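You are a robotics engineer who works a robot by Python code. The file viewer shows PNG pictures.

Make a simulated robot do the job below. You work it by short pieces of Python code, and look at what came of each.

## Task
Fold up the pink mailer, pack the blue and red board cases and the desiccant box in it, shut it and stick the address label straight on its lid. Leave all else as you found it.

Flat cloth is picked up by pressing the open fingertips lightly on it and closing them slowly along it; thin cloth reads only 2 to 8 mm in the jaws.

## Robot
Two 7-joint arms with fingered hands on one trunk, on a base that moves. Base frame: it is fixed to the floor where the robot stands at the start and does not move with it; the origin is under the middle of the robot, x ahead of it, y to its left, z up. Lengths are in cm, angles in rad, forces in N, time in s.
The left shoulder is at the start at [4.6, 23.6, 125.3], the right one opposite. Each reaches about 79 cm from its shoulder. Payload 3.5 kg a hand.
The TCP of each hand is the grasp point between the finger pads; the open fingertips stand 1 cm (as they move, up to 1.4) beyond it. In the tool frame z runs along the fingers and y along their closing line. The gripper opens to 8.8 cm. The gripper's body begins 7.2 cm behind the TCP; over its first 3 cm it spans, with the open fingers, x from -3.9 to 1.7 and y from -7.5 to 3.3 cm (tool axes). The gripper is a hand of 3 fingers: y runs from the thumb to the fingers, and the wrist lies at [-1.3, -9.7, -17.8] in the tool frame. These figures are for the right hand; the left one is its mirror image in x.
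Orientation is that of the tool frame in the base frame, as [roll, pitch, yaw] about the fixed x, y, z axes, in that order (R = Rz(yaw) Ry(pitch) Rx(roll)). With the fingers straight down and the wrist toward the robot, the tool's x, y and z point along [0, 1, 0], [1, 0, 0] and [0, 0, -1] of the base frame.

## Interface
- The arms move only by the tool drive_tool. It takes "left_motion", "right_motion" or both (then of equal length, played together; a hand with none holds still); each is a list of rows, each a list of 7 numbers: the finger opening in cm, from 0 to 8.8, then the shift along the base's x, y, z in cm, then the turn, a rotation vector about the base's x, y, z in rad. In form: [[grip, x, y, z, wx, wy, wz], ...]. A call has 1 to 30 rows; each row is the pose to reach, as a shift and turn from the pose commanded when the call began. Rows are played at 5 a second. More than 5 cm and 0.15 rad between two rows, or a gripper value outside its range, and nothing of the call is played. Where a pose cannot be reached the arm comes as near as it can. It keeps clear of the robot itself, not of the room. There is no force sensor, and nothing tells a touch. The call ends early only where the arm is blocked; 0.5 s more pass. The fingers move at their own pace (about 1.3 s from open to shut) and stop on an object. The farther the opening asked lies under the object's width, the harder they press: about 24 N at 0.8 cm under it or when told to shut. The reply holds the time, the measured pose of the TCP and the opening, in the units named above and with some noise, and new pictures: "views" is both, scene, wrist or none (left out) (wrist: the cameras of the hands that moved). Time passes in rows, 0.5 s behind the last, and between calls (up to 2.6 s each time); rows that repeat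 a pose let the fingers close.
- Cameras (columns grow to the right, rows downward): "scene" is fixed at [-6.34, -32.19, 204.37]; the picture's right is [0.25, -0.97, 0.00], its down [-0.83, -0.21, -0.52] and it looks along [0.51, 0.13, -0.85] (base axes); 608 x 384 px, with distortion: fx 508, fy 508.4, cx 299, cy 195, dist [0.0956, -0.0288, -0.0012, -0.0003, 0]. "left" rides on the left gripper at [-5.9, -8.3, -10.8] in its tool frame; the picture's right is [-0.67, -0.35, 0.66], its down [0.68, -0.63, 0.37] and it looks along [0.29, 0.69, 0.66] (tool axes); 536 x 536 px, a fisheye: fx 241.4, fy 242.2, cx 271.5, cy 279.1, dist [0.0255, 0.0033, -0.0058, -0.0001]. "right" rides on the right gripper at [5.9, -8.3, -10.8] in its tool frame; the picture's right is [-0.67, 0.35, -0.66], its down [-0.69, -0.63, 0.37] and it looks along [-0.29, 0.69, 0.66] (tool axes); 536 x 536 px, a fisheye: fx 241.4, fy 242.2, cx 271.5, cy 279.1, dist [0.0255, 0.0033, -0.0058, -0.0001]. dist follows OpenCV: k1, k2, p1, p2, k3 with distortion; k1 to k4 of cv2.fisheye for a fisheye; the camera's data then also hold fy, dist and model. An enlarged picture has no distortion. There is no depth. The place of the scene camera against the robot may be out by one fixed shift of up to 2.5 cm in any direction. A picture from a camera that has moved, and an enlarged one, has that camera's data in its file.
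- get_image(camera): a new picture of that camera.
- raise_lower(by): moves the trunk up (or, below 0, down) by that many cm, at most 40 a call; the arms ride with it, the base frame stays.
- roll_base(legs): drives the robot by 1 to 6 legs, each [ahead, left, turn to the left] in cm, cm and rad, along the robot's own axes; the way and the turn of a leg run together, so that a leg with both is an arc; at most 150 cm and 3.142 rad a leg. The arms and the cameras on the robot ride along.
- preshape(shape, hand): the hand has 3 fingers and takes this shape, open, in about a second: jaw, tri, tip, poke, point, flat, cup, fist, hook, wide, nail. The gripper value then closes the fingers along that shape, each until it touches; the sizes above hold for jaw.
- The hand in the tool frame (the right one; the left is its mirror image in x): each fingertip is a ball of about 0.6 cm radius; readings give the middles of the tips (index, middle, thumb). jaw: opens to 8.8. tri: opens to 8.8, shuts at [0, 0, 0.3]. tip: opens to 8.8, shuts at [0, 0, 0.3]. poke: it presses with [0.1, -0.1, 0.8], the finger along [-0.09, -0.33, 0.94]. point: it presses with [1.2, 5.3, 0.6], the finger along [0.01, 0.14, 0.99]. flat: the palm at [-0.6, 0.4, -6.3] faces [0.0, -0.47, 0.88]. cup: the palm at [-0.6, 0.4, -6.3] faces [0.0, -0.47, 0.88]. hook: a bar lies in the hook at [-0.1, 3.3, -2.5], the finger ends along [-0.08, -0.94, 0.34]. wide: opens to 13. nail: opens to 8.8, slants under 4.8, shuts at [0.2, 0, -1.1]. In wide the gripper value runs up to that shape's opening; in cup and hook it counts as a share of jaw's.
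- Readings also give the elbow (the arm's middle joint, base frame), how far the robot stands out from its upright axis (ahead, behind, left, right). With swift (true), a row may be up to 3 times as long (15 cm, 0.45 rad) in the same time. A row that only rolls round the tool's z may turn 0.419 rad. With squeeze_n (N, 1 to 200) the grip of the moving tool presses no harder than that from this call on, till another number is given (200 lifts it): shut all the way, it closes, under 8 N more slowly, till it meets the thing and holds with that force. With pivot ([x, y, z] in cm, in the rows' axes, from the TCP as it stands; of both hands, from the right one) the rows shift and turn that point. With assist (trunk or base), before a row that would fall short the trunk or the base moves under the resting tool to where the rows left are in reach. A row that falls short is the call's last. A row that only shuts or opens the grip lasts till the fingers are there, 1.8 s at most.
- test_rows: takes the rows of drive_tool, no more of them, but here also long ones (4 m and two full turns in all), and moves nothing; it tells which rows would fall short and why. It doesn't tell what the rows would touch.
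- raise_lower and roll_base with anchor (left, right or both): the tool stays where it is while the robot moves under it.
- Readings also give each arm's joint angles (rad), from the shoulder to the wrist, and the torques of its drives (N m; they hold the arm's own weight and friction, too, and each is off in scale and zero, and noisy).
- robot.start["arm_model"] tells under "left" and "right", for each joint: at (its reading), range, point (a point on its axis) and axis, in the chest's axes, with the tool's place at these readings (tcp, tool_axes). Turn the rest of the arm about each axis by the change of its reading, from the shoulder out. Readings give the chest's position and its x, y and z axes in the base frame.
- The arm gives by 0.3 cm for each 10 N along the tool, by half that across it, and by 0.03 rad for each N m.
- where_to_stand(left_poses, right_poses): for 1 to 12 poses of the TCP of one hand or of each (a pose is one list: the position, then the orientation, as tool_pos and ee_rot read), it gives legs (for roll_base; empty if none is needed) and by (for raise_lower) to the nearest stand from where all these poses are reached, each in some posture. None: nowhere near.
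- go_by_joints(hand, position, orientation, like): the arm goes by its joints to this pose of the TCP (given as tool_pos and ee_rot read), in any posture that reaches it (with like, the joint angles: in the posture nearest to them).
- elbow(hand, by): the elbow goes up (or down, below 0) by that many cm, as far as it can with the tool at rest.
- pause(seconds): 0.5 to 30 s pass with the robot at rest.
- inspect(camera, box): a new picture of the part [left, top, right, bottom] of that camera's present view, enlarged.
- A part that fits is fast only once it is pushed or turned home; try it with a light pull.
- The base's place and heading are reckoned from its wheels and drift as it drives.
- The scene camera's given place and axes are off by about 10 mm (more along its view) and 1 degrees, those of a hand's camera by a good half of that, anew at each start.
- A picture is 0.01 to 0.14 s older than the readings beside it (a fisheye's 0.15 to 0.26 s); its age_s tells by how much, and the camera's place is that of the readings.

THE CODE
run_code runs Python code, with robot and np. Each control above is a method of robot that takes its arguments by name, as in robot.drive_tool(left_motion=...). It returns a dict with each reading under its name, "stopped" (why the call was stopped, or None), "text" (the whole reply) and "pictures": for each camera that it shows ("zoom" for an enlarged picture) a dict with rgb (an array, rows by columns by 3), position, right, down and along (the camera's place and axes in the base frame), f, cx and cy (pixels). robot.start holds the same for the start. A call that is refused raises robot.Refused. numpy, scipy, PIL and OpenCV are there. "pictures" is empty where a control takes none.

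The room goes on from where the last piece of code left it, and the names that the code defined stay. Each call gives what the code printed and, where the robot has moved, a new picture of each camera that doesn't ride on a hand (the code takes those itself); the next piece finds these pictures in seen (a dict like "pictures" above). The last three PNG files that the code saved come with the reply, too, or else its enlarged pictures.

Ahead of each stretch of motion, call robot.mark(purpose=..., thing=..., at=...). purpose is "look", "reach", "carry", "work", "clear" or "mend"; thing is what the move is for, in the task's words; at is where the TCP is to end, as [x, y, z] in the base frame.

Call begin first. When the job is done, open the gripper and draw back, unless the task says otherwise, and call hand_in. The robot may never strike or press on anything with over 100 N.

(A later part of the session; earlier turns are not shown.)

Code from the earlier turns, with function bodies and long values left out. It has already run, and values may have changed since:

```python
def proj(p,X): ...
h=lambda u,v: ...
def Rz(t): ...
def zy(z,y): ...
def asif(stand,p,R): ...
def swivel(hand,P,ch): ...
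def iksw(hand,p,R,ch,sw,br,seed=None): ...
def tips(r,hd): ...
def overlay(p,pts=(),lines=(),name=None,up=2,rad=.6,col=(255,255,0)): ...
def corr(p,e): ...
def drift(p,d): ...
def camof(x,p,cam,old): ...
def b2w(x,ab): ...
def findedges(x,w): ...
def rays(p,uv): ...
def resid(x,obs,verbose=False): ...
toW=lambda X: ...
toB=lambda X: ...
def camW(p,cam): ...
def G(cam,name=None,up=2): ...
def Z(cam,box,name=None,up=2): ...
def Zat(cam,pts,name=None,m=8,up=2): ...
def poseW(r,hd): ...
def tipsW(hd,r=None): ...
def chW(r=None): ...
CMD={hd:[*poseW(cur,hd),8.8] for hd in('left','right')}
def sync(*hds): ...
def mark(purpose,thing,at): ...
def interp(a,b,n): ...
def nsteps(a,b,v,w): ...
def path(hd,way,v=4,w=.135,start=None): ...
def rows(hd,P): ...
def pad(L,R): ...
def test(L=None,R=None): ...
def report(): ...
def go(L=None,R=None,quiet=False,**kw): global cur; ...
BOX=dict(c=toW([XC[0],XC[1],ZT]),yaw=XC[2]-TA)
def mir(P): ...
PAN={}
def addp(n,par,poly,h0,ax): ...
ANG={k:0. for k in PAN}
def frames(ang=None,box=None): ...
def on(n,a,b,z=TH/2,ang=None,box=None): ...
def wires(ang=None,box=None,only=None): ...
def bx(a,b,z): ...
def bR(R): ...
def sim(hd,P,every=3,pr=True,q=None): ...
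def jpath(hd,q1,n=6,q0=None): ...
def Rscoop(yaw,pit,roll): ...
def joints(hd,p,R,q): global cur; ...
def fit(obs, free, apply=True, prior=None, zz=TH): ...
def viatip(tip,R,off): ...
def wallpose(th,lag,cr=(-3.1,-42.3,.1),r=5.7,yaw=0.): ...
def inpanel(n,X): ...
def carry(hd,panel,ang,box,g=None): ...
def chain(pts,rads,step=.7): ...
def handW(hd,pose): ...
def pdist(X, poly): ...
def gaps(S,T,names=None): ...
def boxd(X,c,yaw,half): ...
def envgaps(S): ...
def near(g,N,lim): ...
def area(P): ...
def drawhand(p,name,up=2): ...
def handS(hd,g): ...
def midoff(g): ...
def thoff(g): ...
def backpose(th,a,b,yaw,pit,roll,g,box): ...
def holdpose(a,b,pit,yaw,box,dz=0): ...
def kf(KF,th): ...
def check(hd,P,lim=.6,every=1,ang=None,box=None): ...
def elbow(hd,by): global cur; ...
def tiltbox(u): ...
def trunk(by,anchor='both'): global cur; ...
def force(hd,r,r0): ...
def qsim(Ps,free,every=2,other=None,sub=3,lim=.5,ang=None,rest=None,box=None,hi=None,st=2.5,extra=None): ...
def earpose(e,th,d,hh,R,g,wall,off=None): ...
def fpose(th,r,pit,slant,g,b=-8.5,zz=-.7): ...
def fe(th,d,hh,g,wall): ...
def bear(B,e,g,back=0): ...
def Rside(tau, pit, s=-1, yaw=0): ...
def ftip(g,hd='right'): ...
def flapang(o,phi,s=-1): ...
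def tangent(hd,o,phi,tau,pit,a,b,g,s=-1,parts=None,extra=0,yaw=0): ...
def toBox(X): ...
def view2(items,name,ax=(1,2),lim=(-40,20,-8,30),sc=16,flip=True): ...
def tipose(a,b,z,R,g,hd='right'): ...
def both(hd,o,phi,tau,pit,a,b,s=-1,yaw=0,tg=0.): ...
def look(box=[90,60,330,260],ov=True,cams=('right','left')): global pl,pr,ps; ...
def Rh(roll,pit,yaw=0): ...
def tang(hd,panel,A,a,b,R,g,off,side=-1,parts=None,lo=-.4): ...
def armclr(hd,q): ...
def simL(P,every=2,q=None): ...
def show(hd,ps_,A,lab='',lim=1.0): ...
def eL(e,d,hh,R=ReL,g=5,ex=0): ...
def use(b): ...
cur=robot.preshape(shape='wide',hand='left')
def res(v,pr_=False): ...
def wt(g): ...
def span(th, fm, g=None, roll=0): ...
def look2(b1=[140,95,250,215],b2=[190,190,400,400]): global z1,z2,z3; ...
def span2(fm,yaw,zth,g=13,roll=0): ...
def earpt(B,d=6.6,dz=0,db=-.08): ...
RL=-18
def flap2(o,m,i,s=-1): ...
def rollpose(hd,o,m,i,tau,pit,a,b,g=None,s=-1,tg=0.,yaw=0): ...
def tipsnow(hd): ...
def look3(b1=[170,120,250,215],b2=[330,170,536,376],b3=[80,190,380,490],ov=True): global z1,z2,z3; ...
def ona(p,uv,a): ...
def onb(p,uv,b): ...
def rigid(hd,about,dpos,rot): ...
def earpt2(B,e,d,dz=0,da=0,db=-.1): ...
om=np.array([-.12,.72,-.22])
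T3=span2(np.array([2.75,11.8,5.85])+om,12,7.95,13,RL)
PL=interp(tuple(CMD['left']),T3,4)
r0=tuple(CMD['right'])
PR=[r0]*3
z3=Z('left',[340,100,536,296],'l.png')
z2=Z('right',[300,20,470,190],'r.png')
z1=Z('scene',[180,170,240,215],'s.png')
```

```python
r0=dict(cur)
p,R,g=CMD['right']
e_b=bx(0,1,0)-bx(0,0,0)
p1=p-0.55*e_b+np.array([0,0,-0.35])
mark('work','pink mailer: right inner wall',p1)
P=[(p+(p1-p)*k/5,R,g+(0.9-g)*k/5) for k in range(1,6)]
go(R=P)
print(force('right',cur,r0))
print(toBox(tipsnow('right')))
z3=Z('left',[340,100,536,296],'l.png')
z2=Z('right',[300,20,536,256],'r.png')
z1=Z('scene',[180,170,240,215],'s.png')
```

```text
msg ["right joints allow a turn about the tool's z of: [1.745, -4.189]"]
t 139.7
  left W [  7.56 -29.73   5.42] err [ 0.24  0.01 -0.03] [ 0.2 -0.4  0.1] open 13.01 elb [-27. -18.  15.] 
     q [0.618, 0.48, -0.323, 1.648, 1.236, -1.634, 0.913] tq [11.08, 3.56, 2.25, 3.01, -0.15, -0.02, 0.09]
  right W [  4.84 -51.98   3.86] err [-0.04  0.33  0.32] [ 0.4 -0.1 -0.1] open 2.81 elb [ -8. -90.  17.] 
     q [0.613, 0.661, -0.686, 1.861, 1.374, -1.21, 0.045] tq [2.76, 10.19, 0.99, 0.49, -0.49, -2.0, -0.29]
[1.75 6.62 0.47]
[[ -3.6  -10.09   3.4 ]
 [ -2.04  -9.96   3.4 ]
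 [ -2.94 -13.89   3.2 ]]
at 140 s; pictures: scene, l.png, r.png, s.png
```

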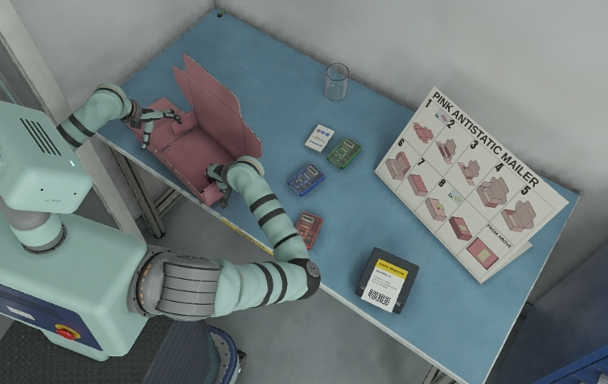

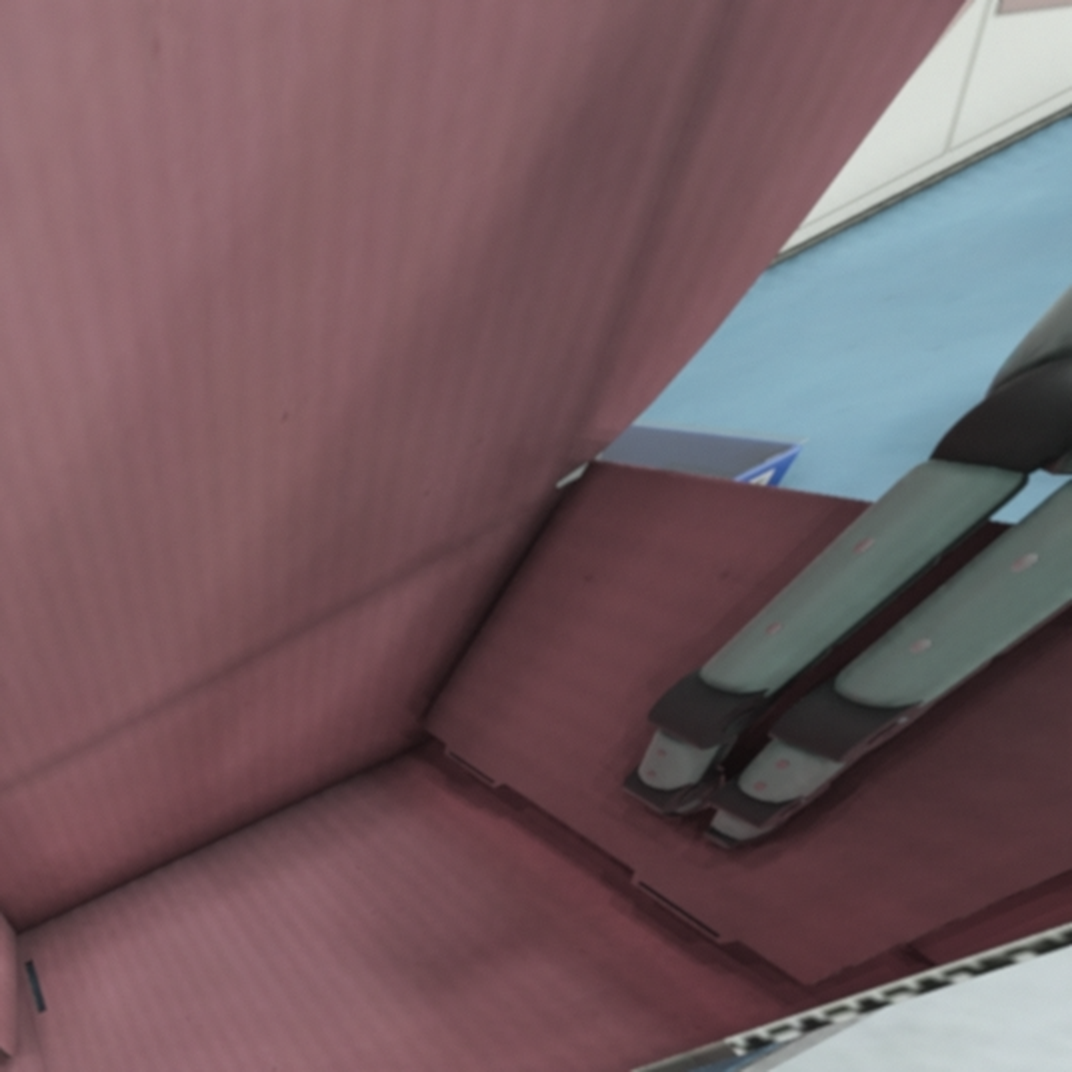

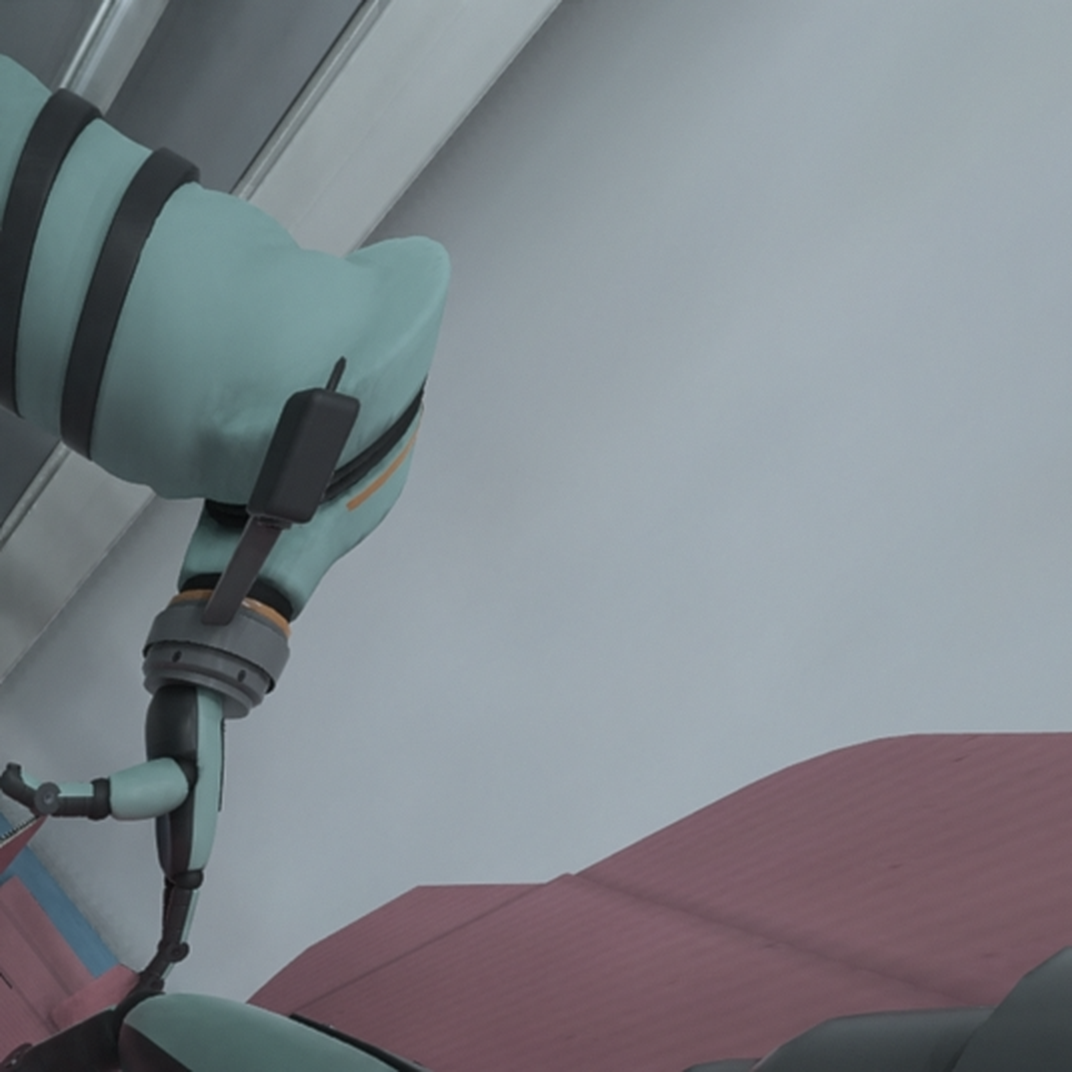

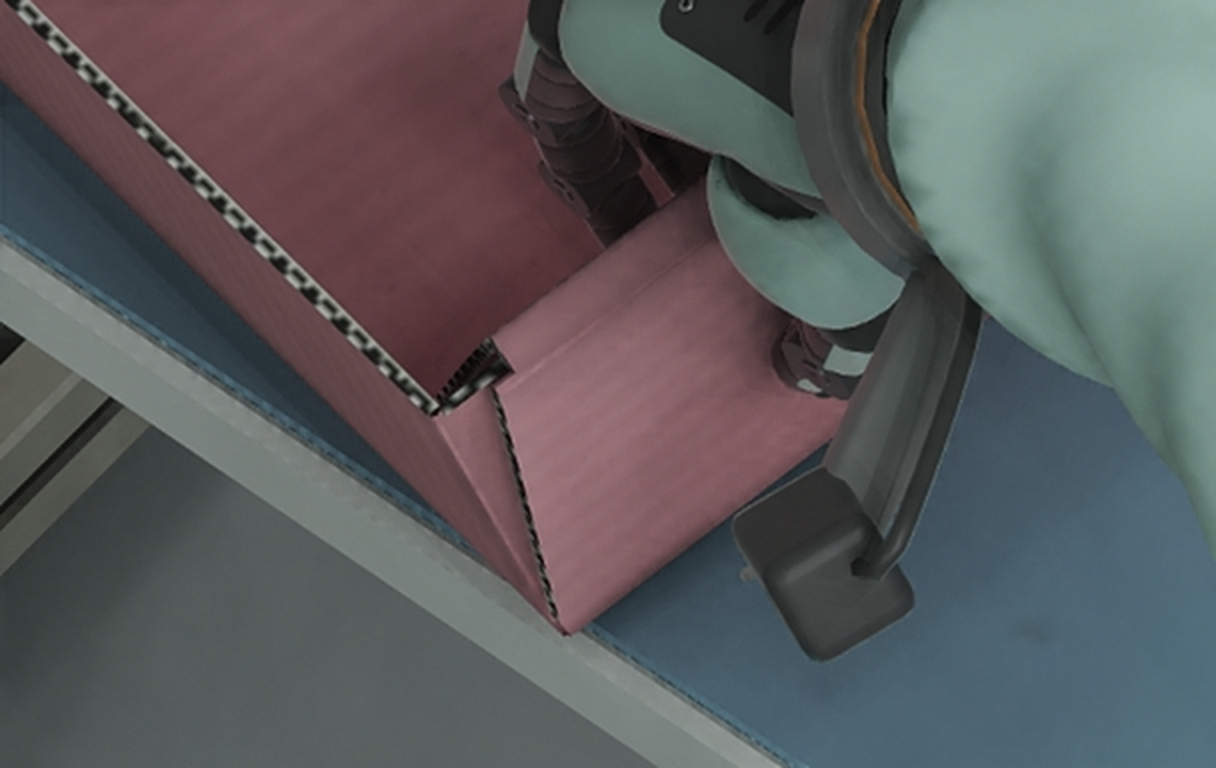

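```python
for k in ['F','eFR','eBR','oR','mR','iR','B','eBL','eFL','lid','wR','tuck']:
    print(k,PAN[k])
for g in [13,12,11,10,9,8]: print(g,wt(g))
z2=Z('right',[340,30,536,226],'r.png')
pr=G('right','r2.png')
```

```text
F {'par': 'base', 'poly': array([[ -8.17, -12.28],
       [-15.8 , -12.28],
       [-15.8 ,  12.28],
       [ -8.17,  12.28]]), 'h0': array([-8.17,  0.  ,  0.1 ]), 'ax': array([0., 1., 0.])}
eFR {'par': 'F', 'poly': array([[ -8.45, -12.28],
       [ -8.45, -19.5 ],
       [ -8.95, -20.05],
       [-14.05, -20.05],
       [-15.2 , -17.5 ],
       [-15.6 , -12.28]]), 'h0': array([  0.  , -12.28,   0.1 ]), 'ax': array([-1.,  0.,  0.])}
eBR {'par': 'B', 'poly': array([[  8.45, -12.28],
       [  8.45, -19.5 ],
       [  8.95, -20.05],
       [ 14.05, -20.05],
       [ 15.2 , -17.5 ],
       [ 15.6 , -12.28]]), 'h0': array([  0.  , -12.28,   0.1 ]), 'ax': array([-1.,  0.,  0.])}
oR {'par': 'base', 'poly': array([[ -8.17, -12.6 ],
       [ -8.17, -20.45],
       [  8.17, -20.45],
       [  8.17, -12.6 ]]), 'h0': array([  0. , -12.6,   0.1]), 'ax': array([-1.,  0.,  0.])}
mR {'par': 'oR', 'poly': array([[ -7.8 , -20.45],
       [ -7.8 , -21.15],
       [  7.8 , -21.15],
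       [  7.8 , -20.45]]), 'h0': array([  0.  , -20.45,   0.1 ]), 'ax': array([-1.,  0.,  0.])}
iR {'par': 'mR', 'poly': array([[ -7.8 , -21.15],
       [ -7.52, -28.72],
       [  7.52, -28.72],
       [  7.8 , -21.15]]), 'h0': array([  0.  , -21.15,   0.1 ]), 'ax': array([-1.,  0.,  0.])}
B {'par': 'base', 'poly': array([[  8.17, -12.28],
       [ 15.9 , -12.28],
       [ 15.9 ,  12.28],
       [  8.17,  12.28]]), 'h0': array([8.17, 0.  , 0.1 ]), 'ax': array([ 0., -1.,  0.])}
eBL {'par': 'B', 'poly': array([[ 8.45, 12.28],
       [ 8.45, 19.5 ],
       [ 8.95, 20.05],
       [14.05, 20.05],
       [15.2 , 17.5 ],
       [15.6 , 12.28]]), 'h0': array([ 0.  , 12.28,  0.1 ]), 'ax': array([1., 0., 0.])}
eFL {'par': 'F', 'poly': array([[ -8.45,  12.28],
       [ -8.45,  19.5 ],
       [ -8.95,  20.05],
       [-14.05,  20.05],
       [-15.2 ,  17.5 ],
       [-15.6 ,  12.28]]), 'h0': array([ 0.  , 12.28,  0.1 ]), 'ax': array([1., 0., 0.])}
lid {'par': 'B', 'poly': array([[ 15.9, -11.5],
       [ 31.5, -11.5],
       [ 31.5,  11.5],
       [ 15.9,  11.5]]), 'h0': array([15.9,  0. ,  0.1]), 'ax': array([ 0., -1.,  0.])}
wR {'par': 'lid', 'poly': array([[ 16.1 , -11.5 ],
       [ 16.4 , -12.9 ],
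       [ 17.  , -14.  ],
       [ 17.9 , -15.  ],
       [ 20.  , -16.7 ],
       [ 22.75, -18.33],
       [ 28.55, -18.33],
       [ 30.9 , -11.5 ]]), 'h0': array([  0. , -11.5,   0.1]), 'ax': array([-1.,  0.,  0.])}
tuck {'par': 'lid', 'poly': array([[ 31.5, -11. ],
       [ 36.7, -11. ],
       [ 38.1, -10.4],
       [ 38.7,  -9. ],
       [ 38.7,   9. ],
       [ 38.1,  10.4],
       [ 36.7,  11. ],
       [ 31.5,  11. ]]), 'h0': array([31.5,  0. ,  0.1]), 'ax': array([ 0., -1.,  0.])}
13 [[-0.38  7.05 -1.18]
 [ 1.13  7.13 -1.22]
 [ 0.   -7.13 -1.3 ]]
12 [[-0.49  6.56 -0.7 ]
 [ 1.06  6.66 -0.78]
 [ 0.   -6.72 -0.88]]
11 [[-0.5   6.05 -0.29]
 [ 0.99  6.12 -0.33]
 [ 0.   -6.19 -0.43]]
10 [[-0.5   5.55  0.  ]
 [ 0.92  5.6   0.  ]
 [ 0.   -5.65 -0.1 ]]
9 [[-0.53  5.08  0.13]
 [ 0.9   5.13  0.19]
 [ 0.02 -5.18  0.06]]
8 [[-0.54  4.6   0.21]
 [ 0.88  4.65  0.29]
 [ 0.03 -4.71  0.16]]
at 140 s; pictures: r.png, r2.png
```

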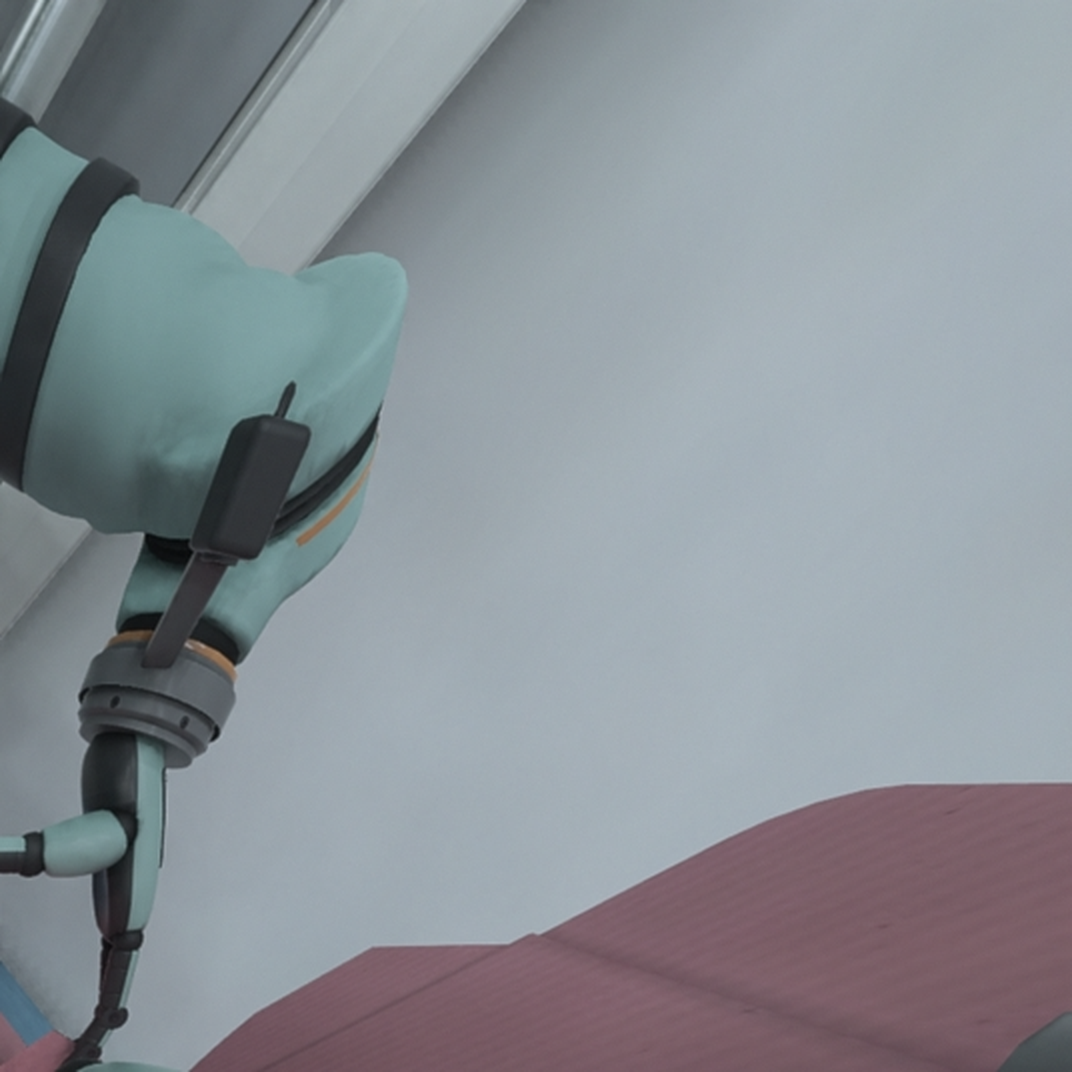

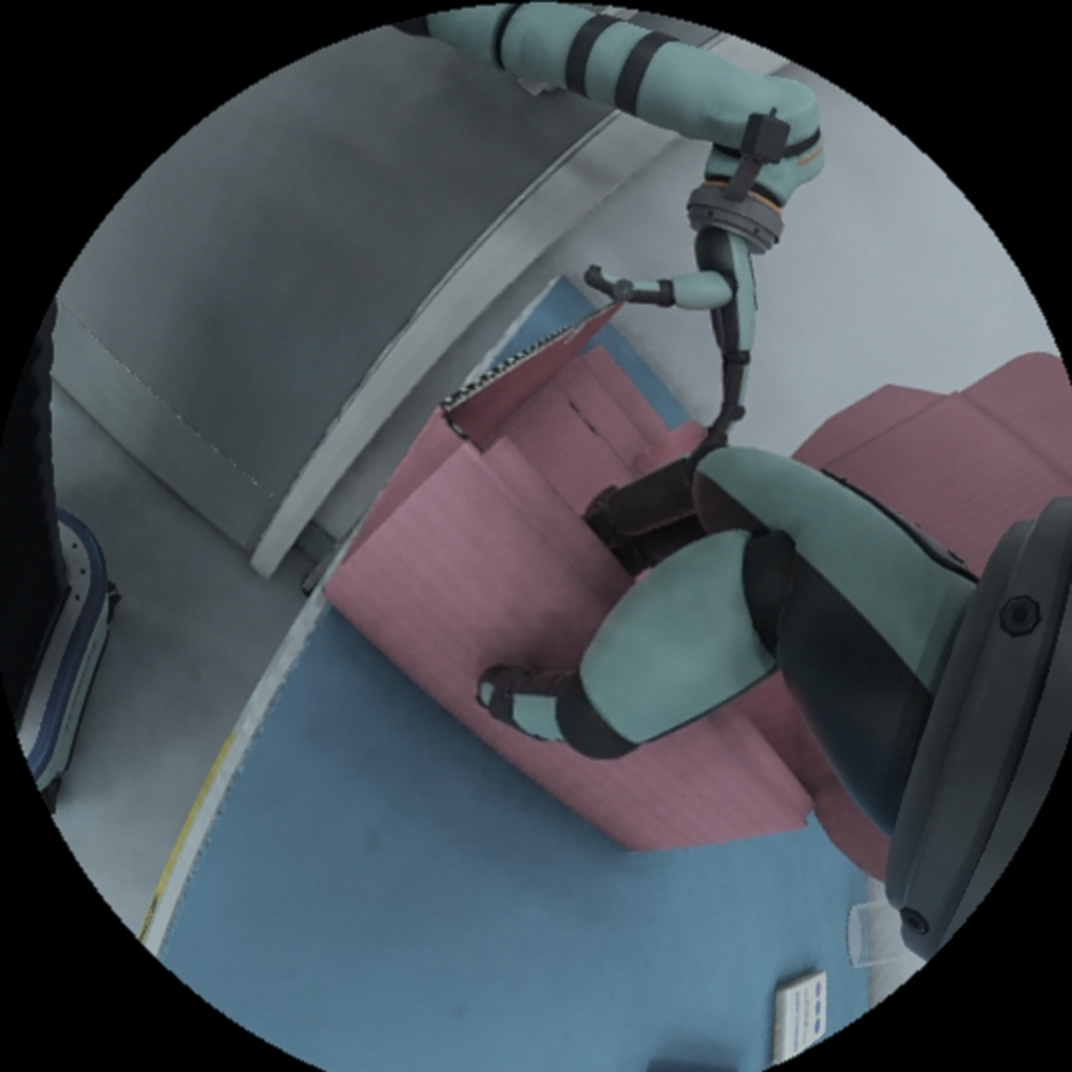

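```python
print(proj(z1,on('oR',-8.17,-12.6)), h(565,633))
import dis
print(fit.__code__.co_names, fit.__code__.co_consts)
```

```text
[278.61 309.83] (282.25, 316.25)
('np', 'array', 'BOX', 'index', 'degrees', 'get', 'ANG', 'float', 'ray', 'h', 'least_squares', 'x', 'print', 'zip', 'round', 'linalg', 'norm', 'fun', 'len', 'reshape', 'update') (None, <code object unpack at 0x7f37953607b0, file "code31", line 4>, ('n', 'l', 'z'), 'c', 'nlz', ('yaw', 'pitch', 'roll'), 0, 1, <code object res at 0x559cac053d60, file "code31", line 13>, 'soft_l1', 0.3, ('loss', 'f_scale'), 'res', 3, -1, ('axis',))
at 140 s; pictures: none, as the robot has not moved
```

```python
obs=[(z1,(440,415),'F',-15.8,-12.28,0.1),(z1,(565,633),'base',-8.17,-12.6,0.0),(z1,(495,388),'oR',-8.17,-20.45,0.1),
(z1,(515,375),'mR',-7.8,-20.45,0.0),(z1,(492,338),'mR',-7.8,-21.15,0.0),
(z3,(597,461),'iR',7.8,-21.15,0.0),(z3,(427,728),'iR',7.52,-28.72,0.0),(z3,(805,985),'iR',-7.52,-28.72,0.0),
(z3,(447,755),'iR',5.7,-29.07,0.0),(z3,(722,940),'iR',-5.7,-29.07,0.0),
(pr,(324,590),'base',-8.17,-12.6,0.0),(pr,(630,851),'base',8.17,-12.6,0.0),(pr,(467,441),'oR',-8.17,-20.45,0.0),(pr,(806,824),'oR',8.17,-20.45,0.0),
(pr,(441,407),'F',-15.8,-12.28,0.0),(pr,(502,434),'mR',-7.8,-21.15,0.0),(z3,(35,1010),'base',2.65,11.95,0.2),(z3,(28,962),'base',5.95,11.95,0.2)]
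fit(obs[:-2],['n','l','yaw','F','oR','mR','iR'])
print(BOX,ANG)
print(toBox(tipsnow('right')),toBox(tipsnow('left')))
overlay(z3,lines=wires(),name='l.png'); overlay(z1,lines=wires(),name='s.png'); overlay(pr,lines=wires(),name='r.png')
```

```text
{'n': 10.1, 'l': -41.2, 'yaw': -10.5, 'F': 83.5, 'oR': 88.7, 'mR': 70.9, 'iR': 84.4}
res [0.22 0.08 0.18 0.21 0.13 0.13 0.12 0.14 0.08 0.26 0.2  0.06 0.13 0.15 0.16 0.11]
{'c': array([ 10.09, -41.16,   0.  ]), 'yaw': np.float64(-0.183303952606291), 'pitch': 0, 'roll': 0} {'base': 0.0, 'F': np.float64(83.52723516513), 'B': 90, 'lid': np.float64(-0.29727609969303115), 'tuck': 0.0, 'eBL': 87, 'eFL': 0.0, 'wL': 0.0, 'oL': 0.0, 'mL': 0.0, 'iL': 0.0, 'eBR': 90, 'eFR': 90, 'wR': 0, 'oR': np.float64(88.65137943255337), 'mR': np.float64(70.9244371903172), 'iR': np.float64(84.42775412321949)}
[[ -3.68  -9.79   3.4 ]
 [ -2.12  -9.65   3.4 ]
 [ -2.97 -13.59   3.2 ]] [[  2.41  11.87   5.8 ]
 [  2.27  13.43   5.3 ]
 [-11.28   9.85   7.8 ]]
at 140 s; pictures: scene, l.png, s.png, r.png
```

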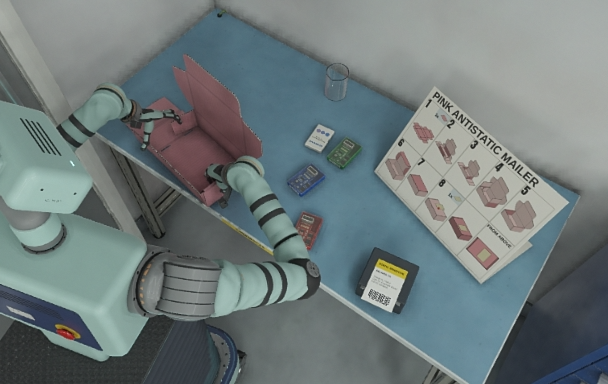

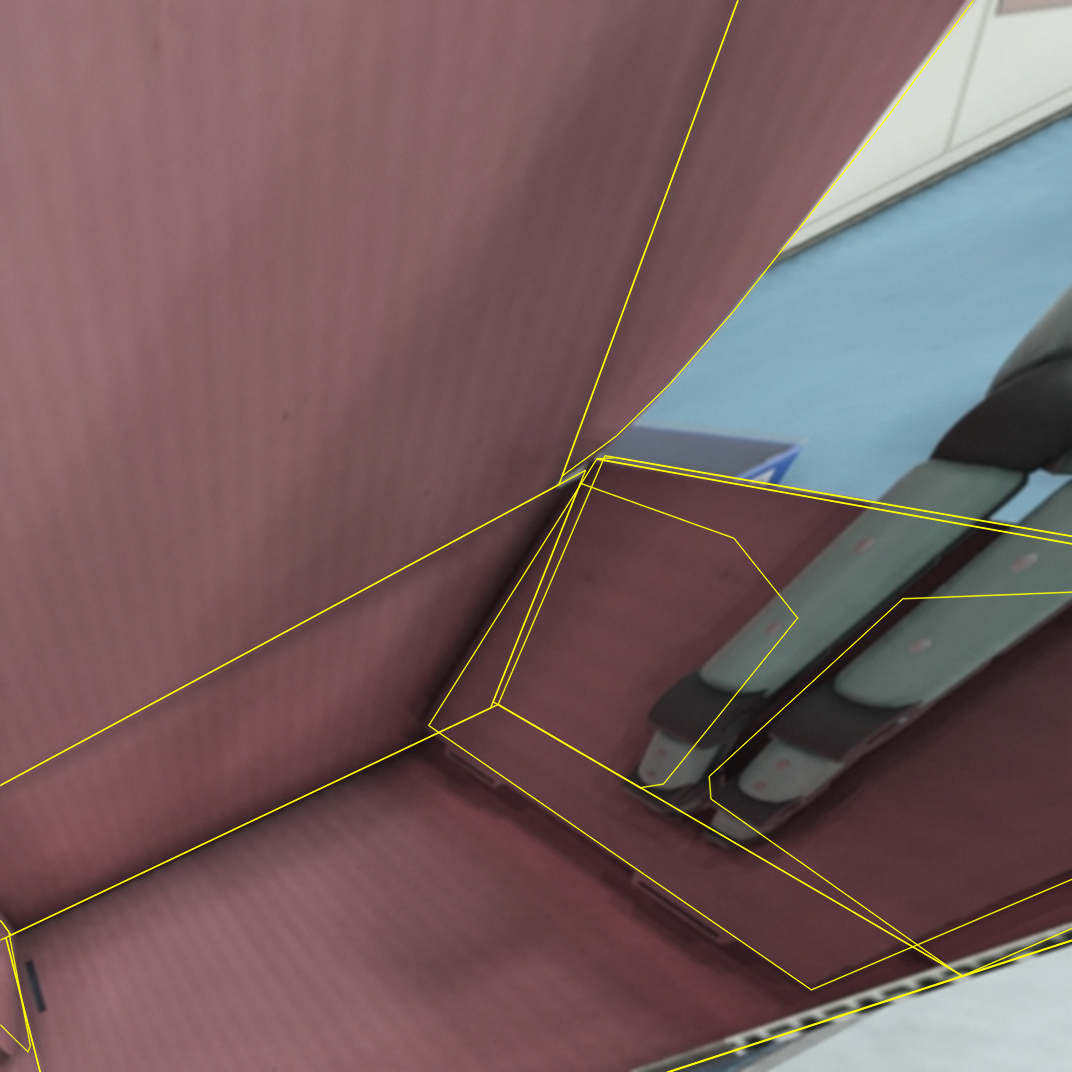

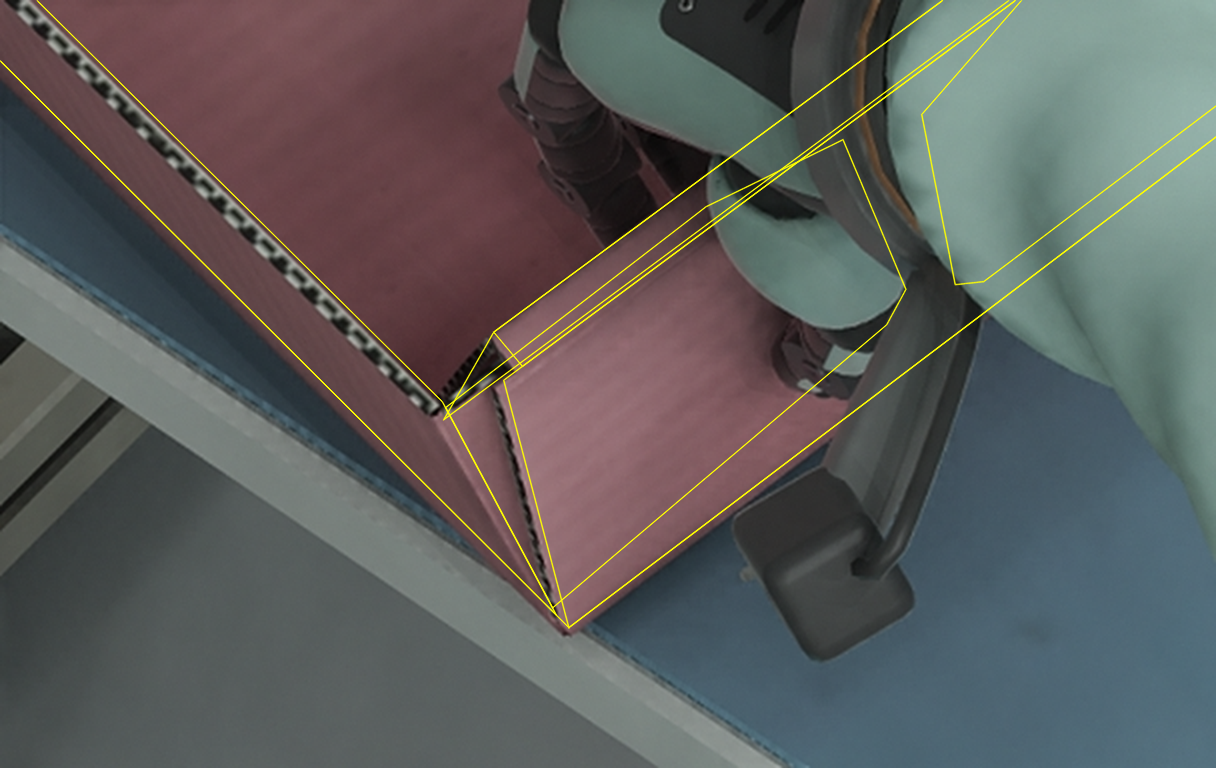

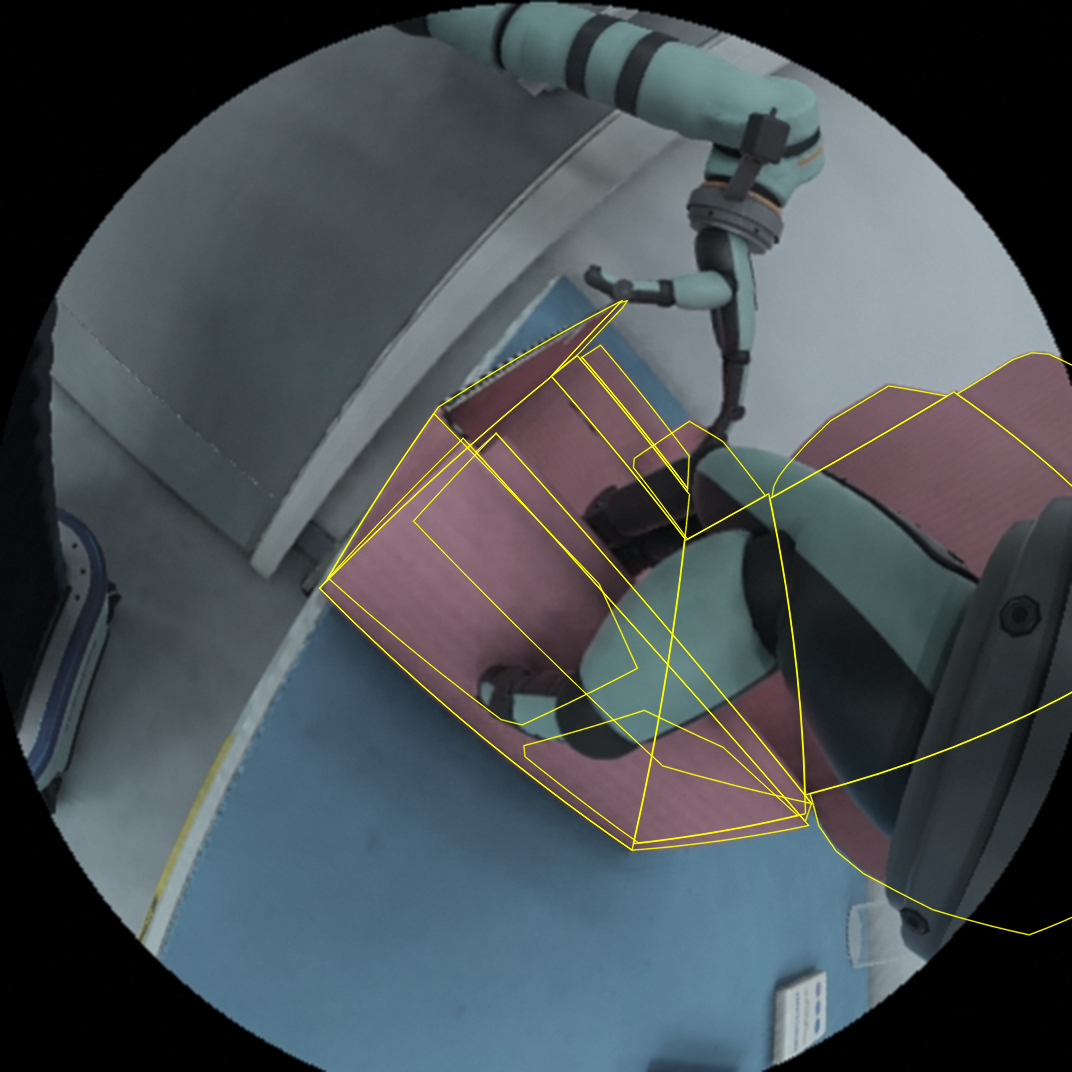

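```python
r0=dict(cur)
p,R,g=CMD['right']
e_b=bx(0,1,0)-bx(0,0,0)
p1=p+np.array([0,0,-0.1])
mark('work','pink mailer: right inner wall',p1)
P=[(p+0.05*e_b,R,3.3),(p+0.05*e_b,R,3.3),(p1,R,0),(p1-0.1*e_b,R,0),(p1-0.15*e_b,R,0)]
go(R=P)
print(force('right',cur,r0))
print(toBox(tipsnow('right')))
z3=Z('left',[340,100,536,296],'l.png')
z1=Z('scene',[180,170,240,215],'s.png')
```

```text
msg ["right joints allow a turn about the tool's z of: [1.745, -4.189]"]
t 141.3
  left W [  7.54 -29.74   5.41] err [ 0.22  0.01 -0.04] [ 0.2 -0.4  0.1] open 13.01 elb [-27. -17.  16.] 
     q [0.616, 0.482, -0.323, 1.649, 1.236, -1.634, 0.911] tq [10.23, 3.43, 2.44, 3.53, 0.09, 0.15, 0.08]
  right W [  4.98 -52.23   3.6 ] err [0.12 0.22 0.16] [ 0.1  0.1 -0.2] open 2.81 elb [ -9. -90.  17.] 
     q [0.609, 0.663, -0.686, 1.855, 1.375, -1.206, 0.037] tq [6.03, 7.39, 3.35, 2.05, -0.21, -0.57, -0.16]
[-2.76 -7.02 -3.95]
[[ -3.76  -9.85   3.3 ]
 [ -2.25  -9.62   3.3 ]
 [ -3.07 -13.42   3.1 ]]
at 141 s; pictures: scene, l.png, s.png
```

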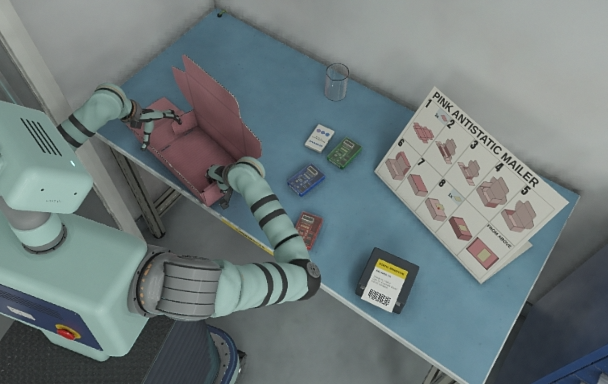

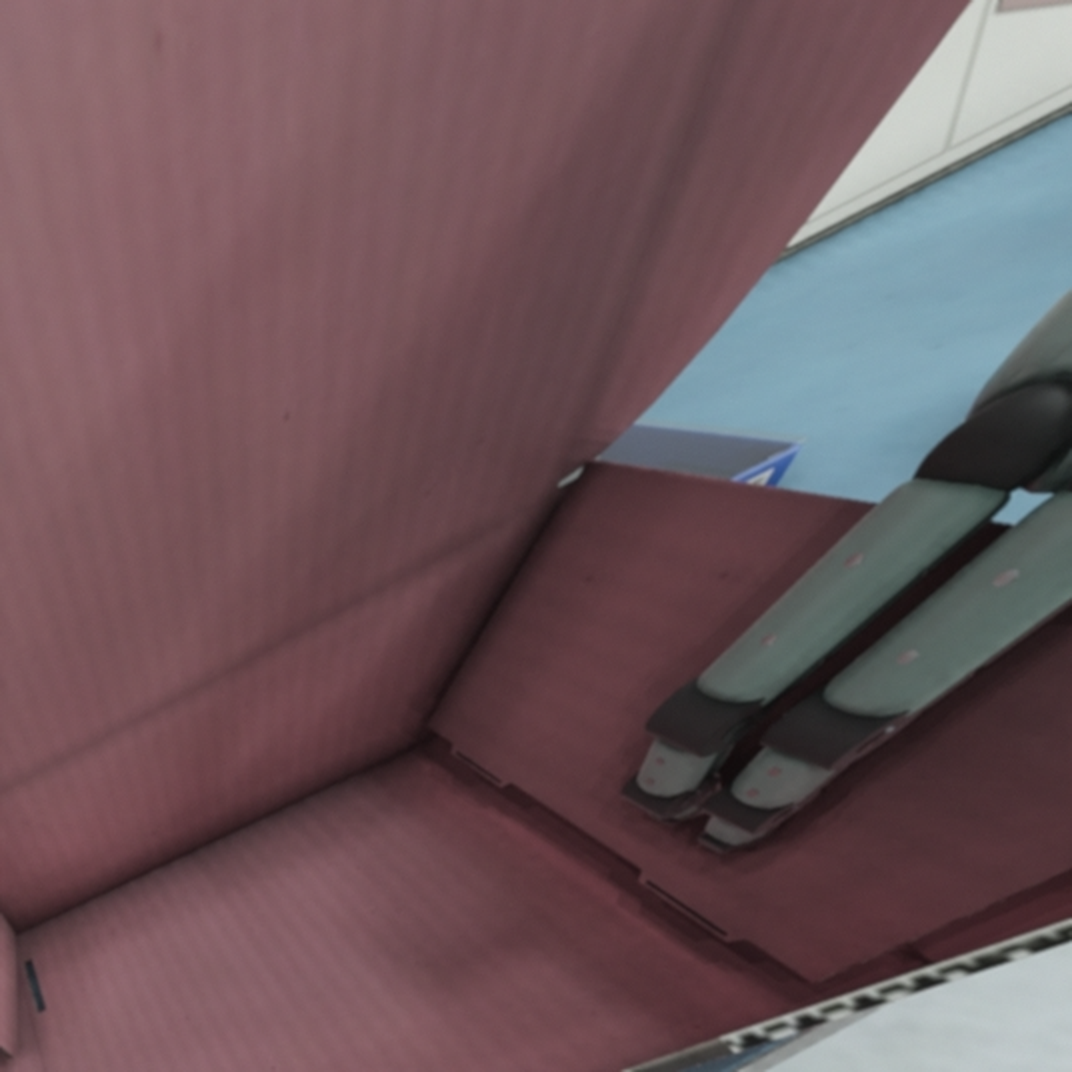

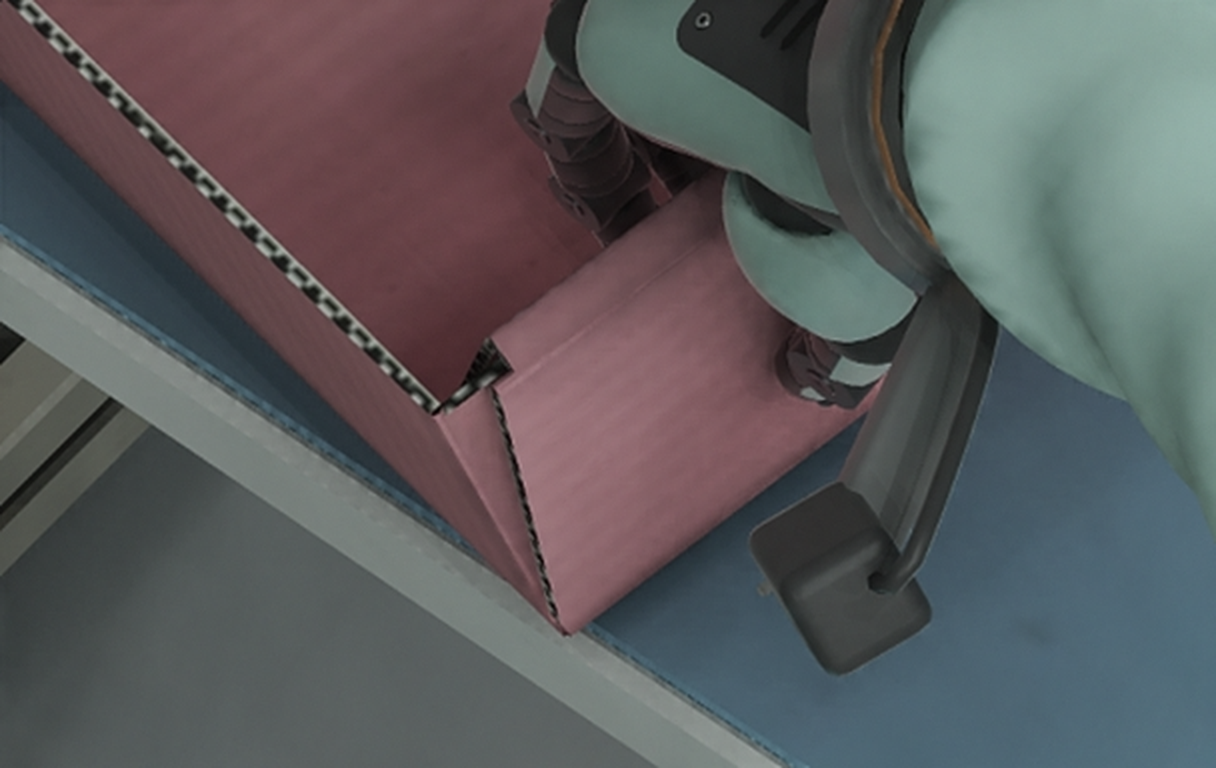

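```python
z2=Z('right',[205,185,275,255],'r.png')
z4=Z('right',[370,370,450,450],'r2.png')
z5=Z('left',[425,165,505,245],'l.png')
```

```text
at 141 s; pictures: r.png, r2.png, l.png
```

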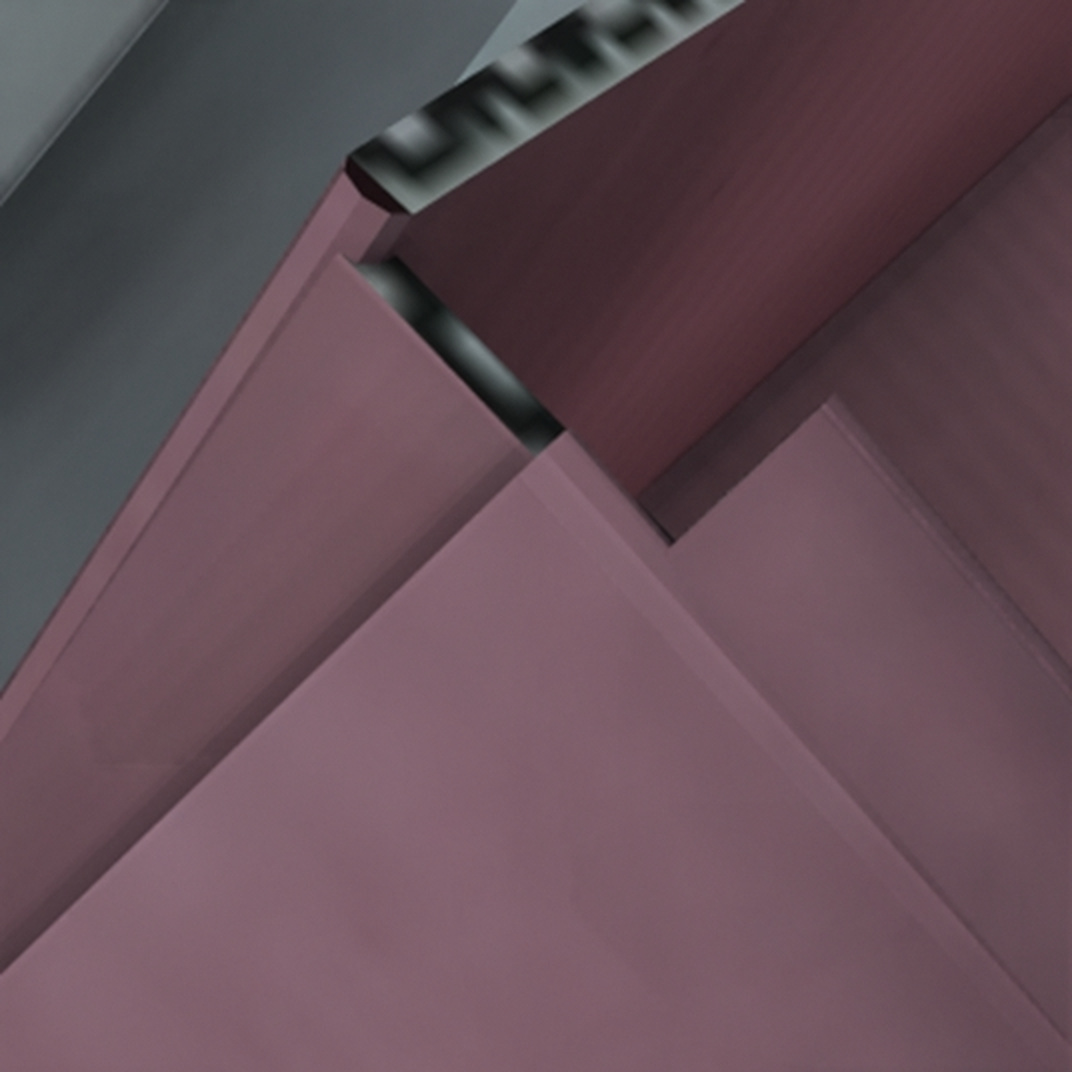

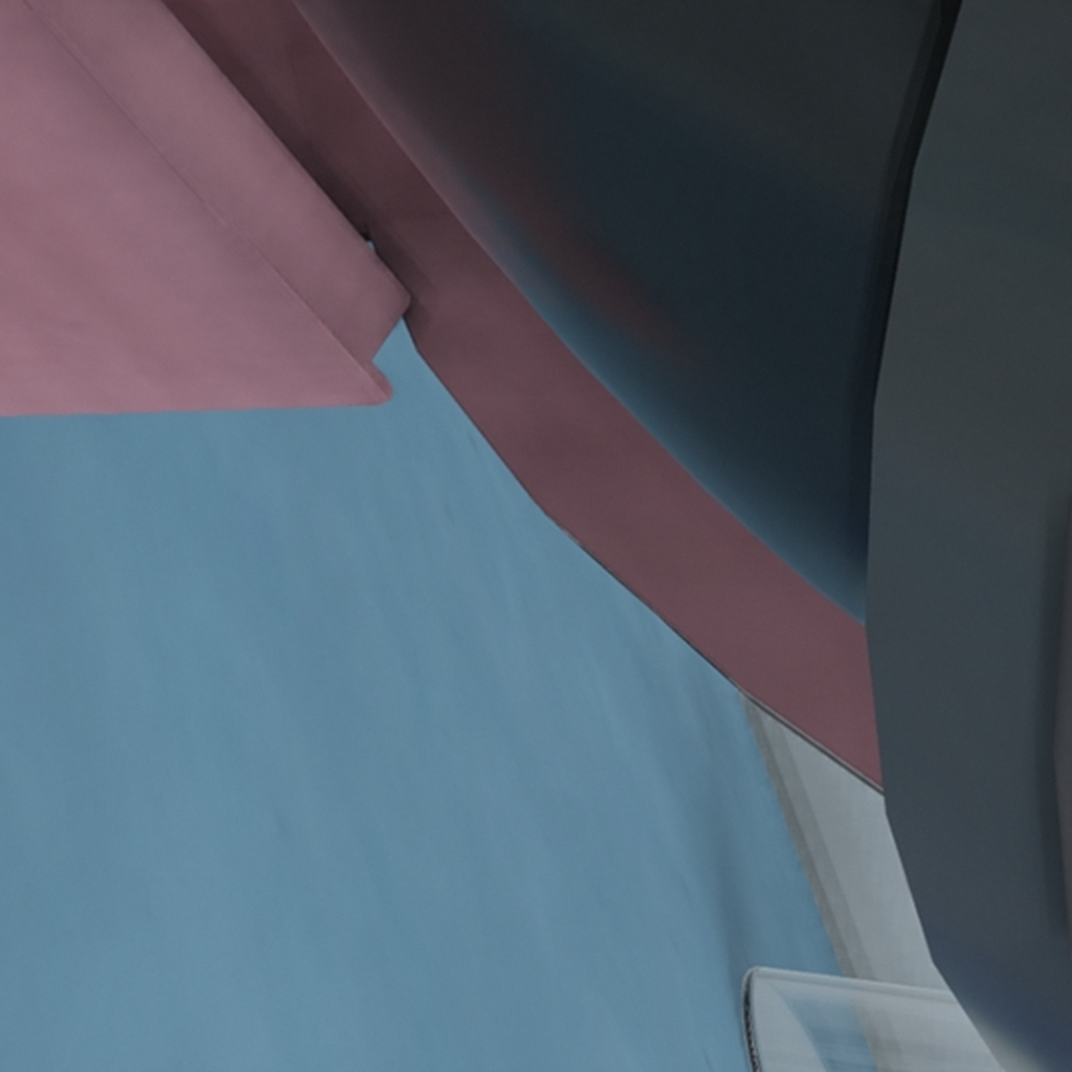

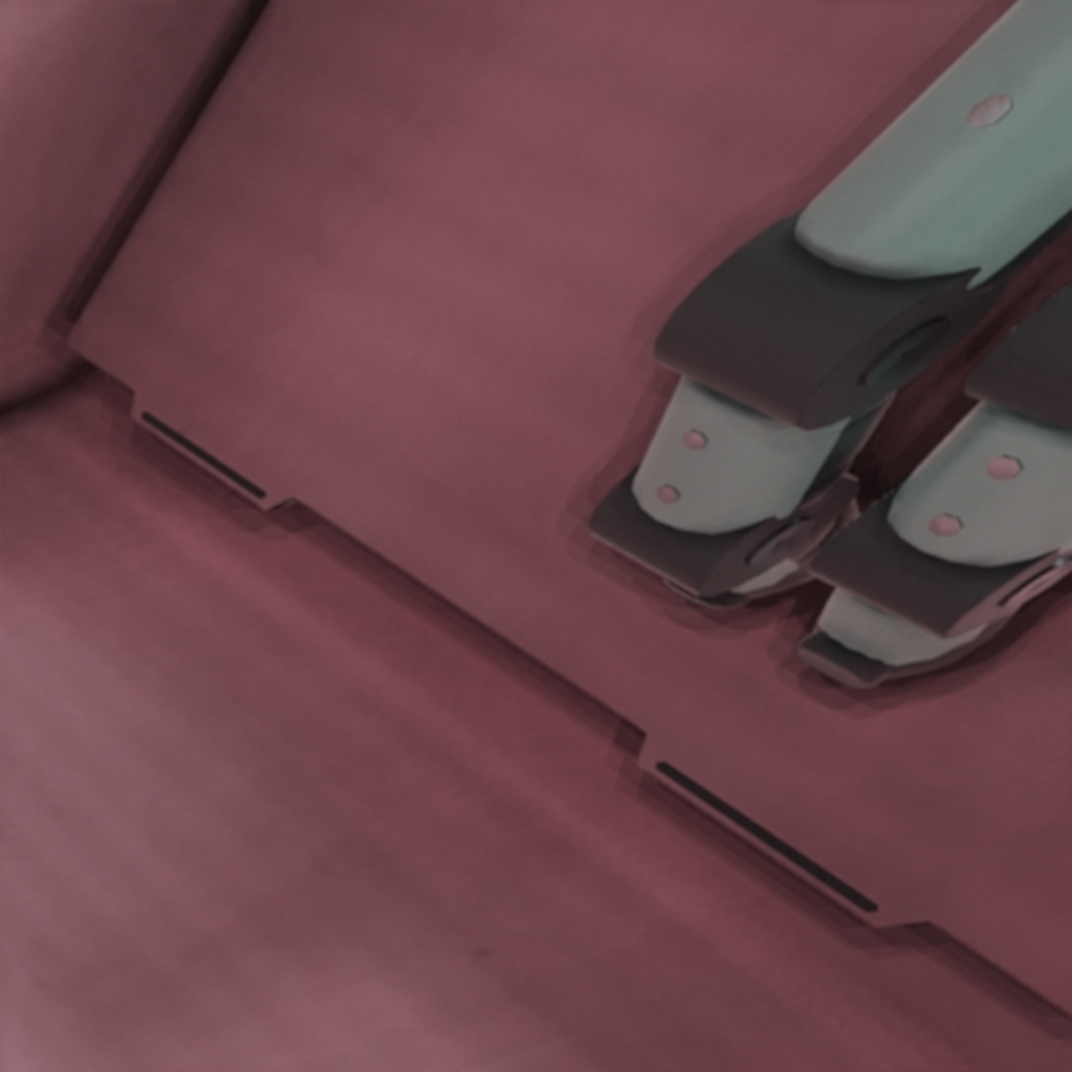

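```python
print(toBox(z4['position']) if 'position' in z4 else z4.keys())
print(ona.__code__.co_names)
for uv in [(372,360),(410,300),(392,398),(370,403)]:
    print(uv,ona(z4,uv,7.8),ona(z4,uv,8.17))
T=tipsnow('right'); p,R=poseW(cur,'right')[:2]
print((T-p)@R, ftip(2.8), thoff(2.8))
z4=Z('right',[385,385,415,415],'r2.png')
```

```text
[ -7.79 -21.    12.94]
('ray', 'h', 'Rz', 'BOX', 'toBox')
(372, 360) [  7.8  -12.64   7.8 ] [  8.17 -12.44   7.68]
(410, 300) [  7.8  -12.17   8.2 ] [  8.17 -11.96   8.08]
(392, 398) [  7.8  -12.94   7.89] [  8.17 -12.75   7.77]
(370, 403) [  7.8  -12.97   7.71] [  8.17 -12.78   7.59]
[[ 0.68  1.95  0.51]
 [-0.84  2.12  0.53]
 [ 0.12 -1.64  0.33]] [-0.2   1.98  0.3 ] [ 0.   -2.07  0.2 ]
at 141 s; pictures: scene, r2.png
```

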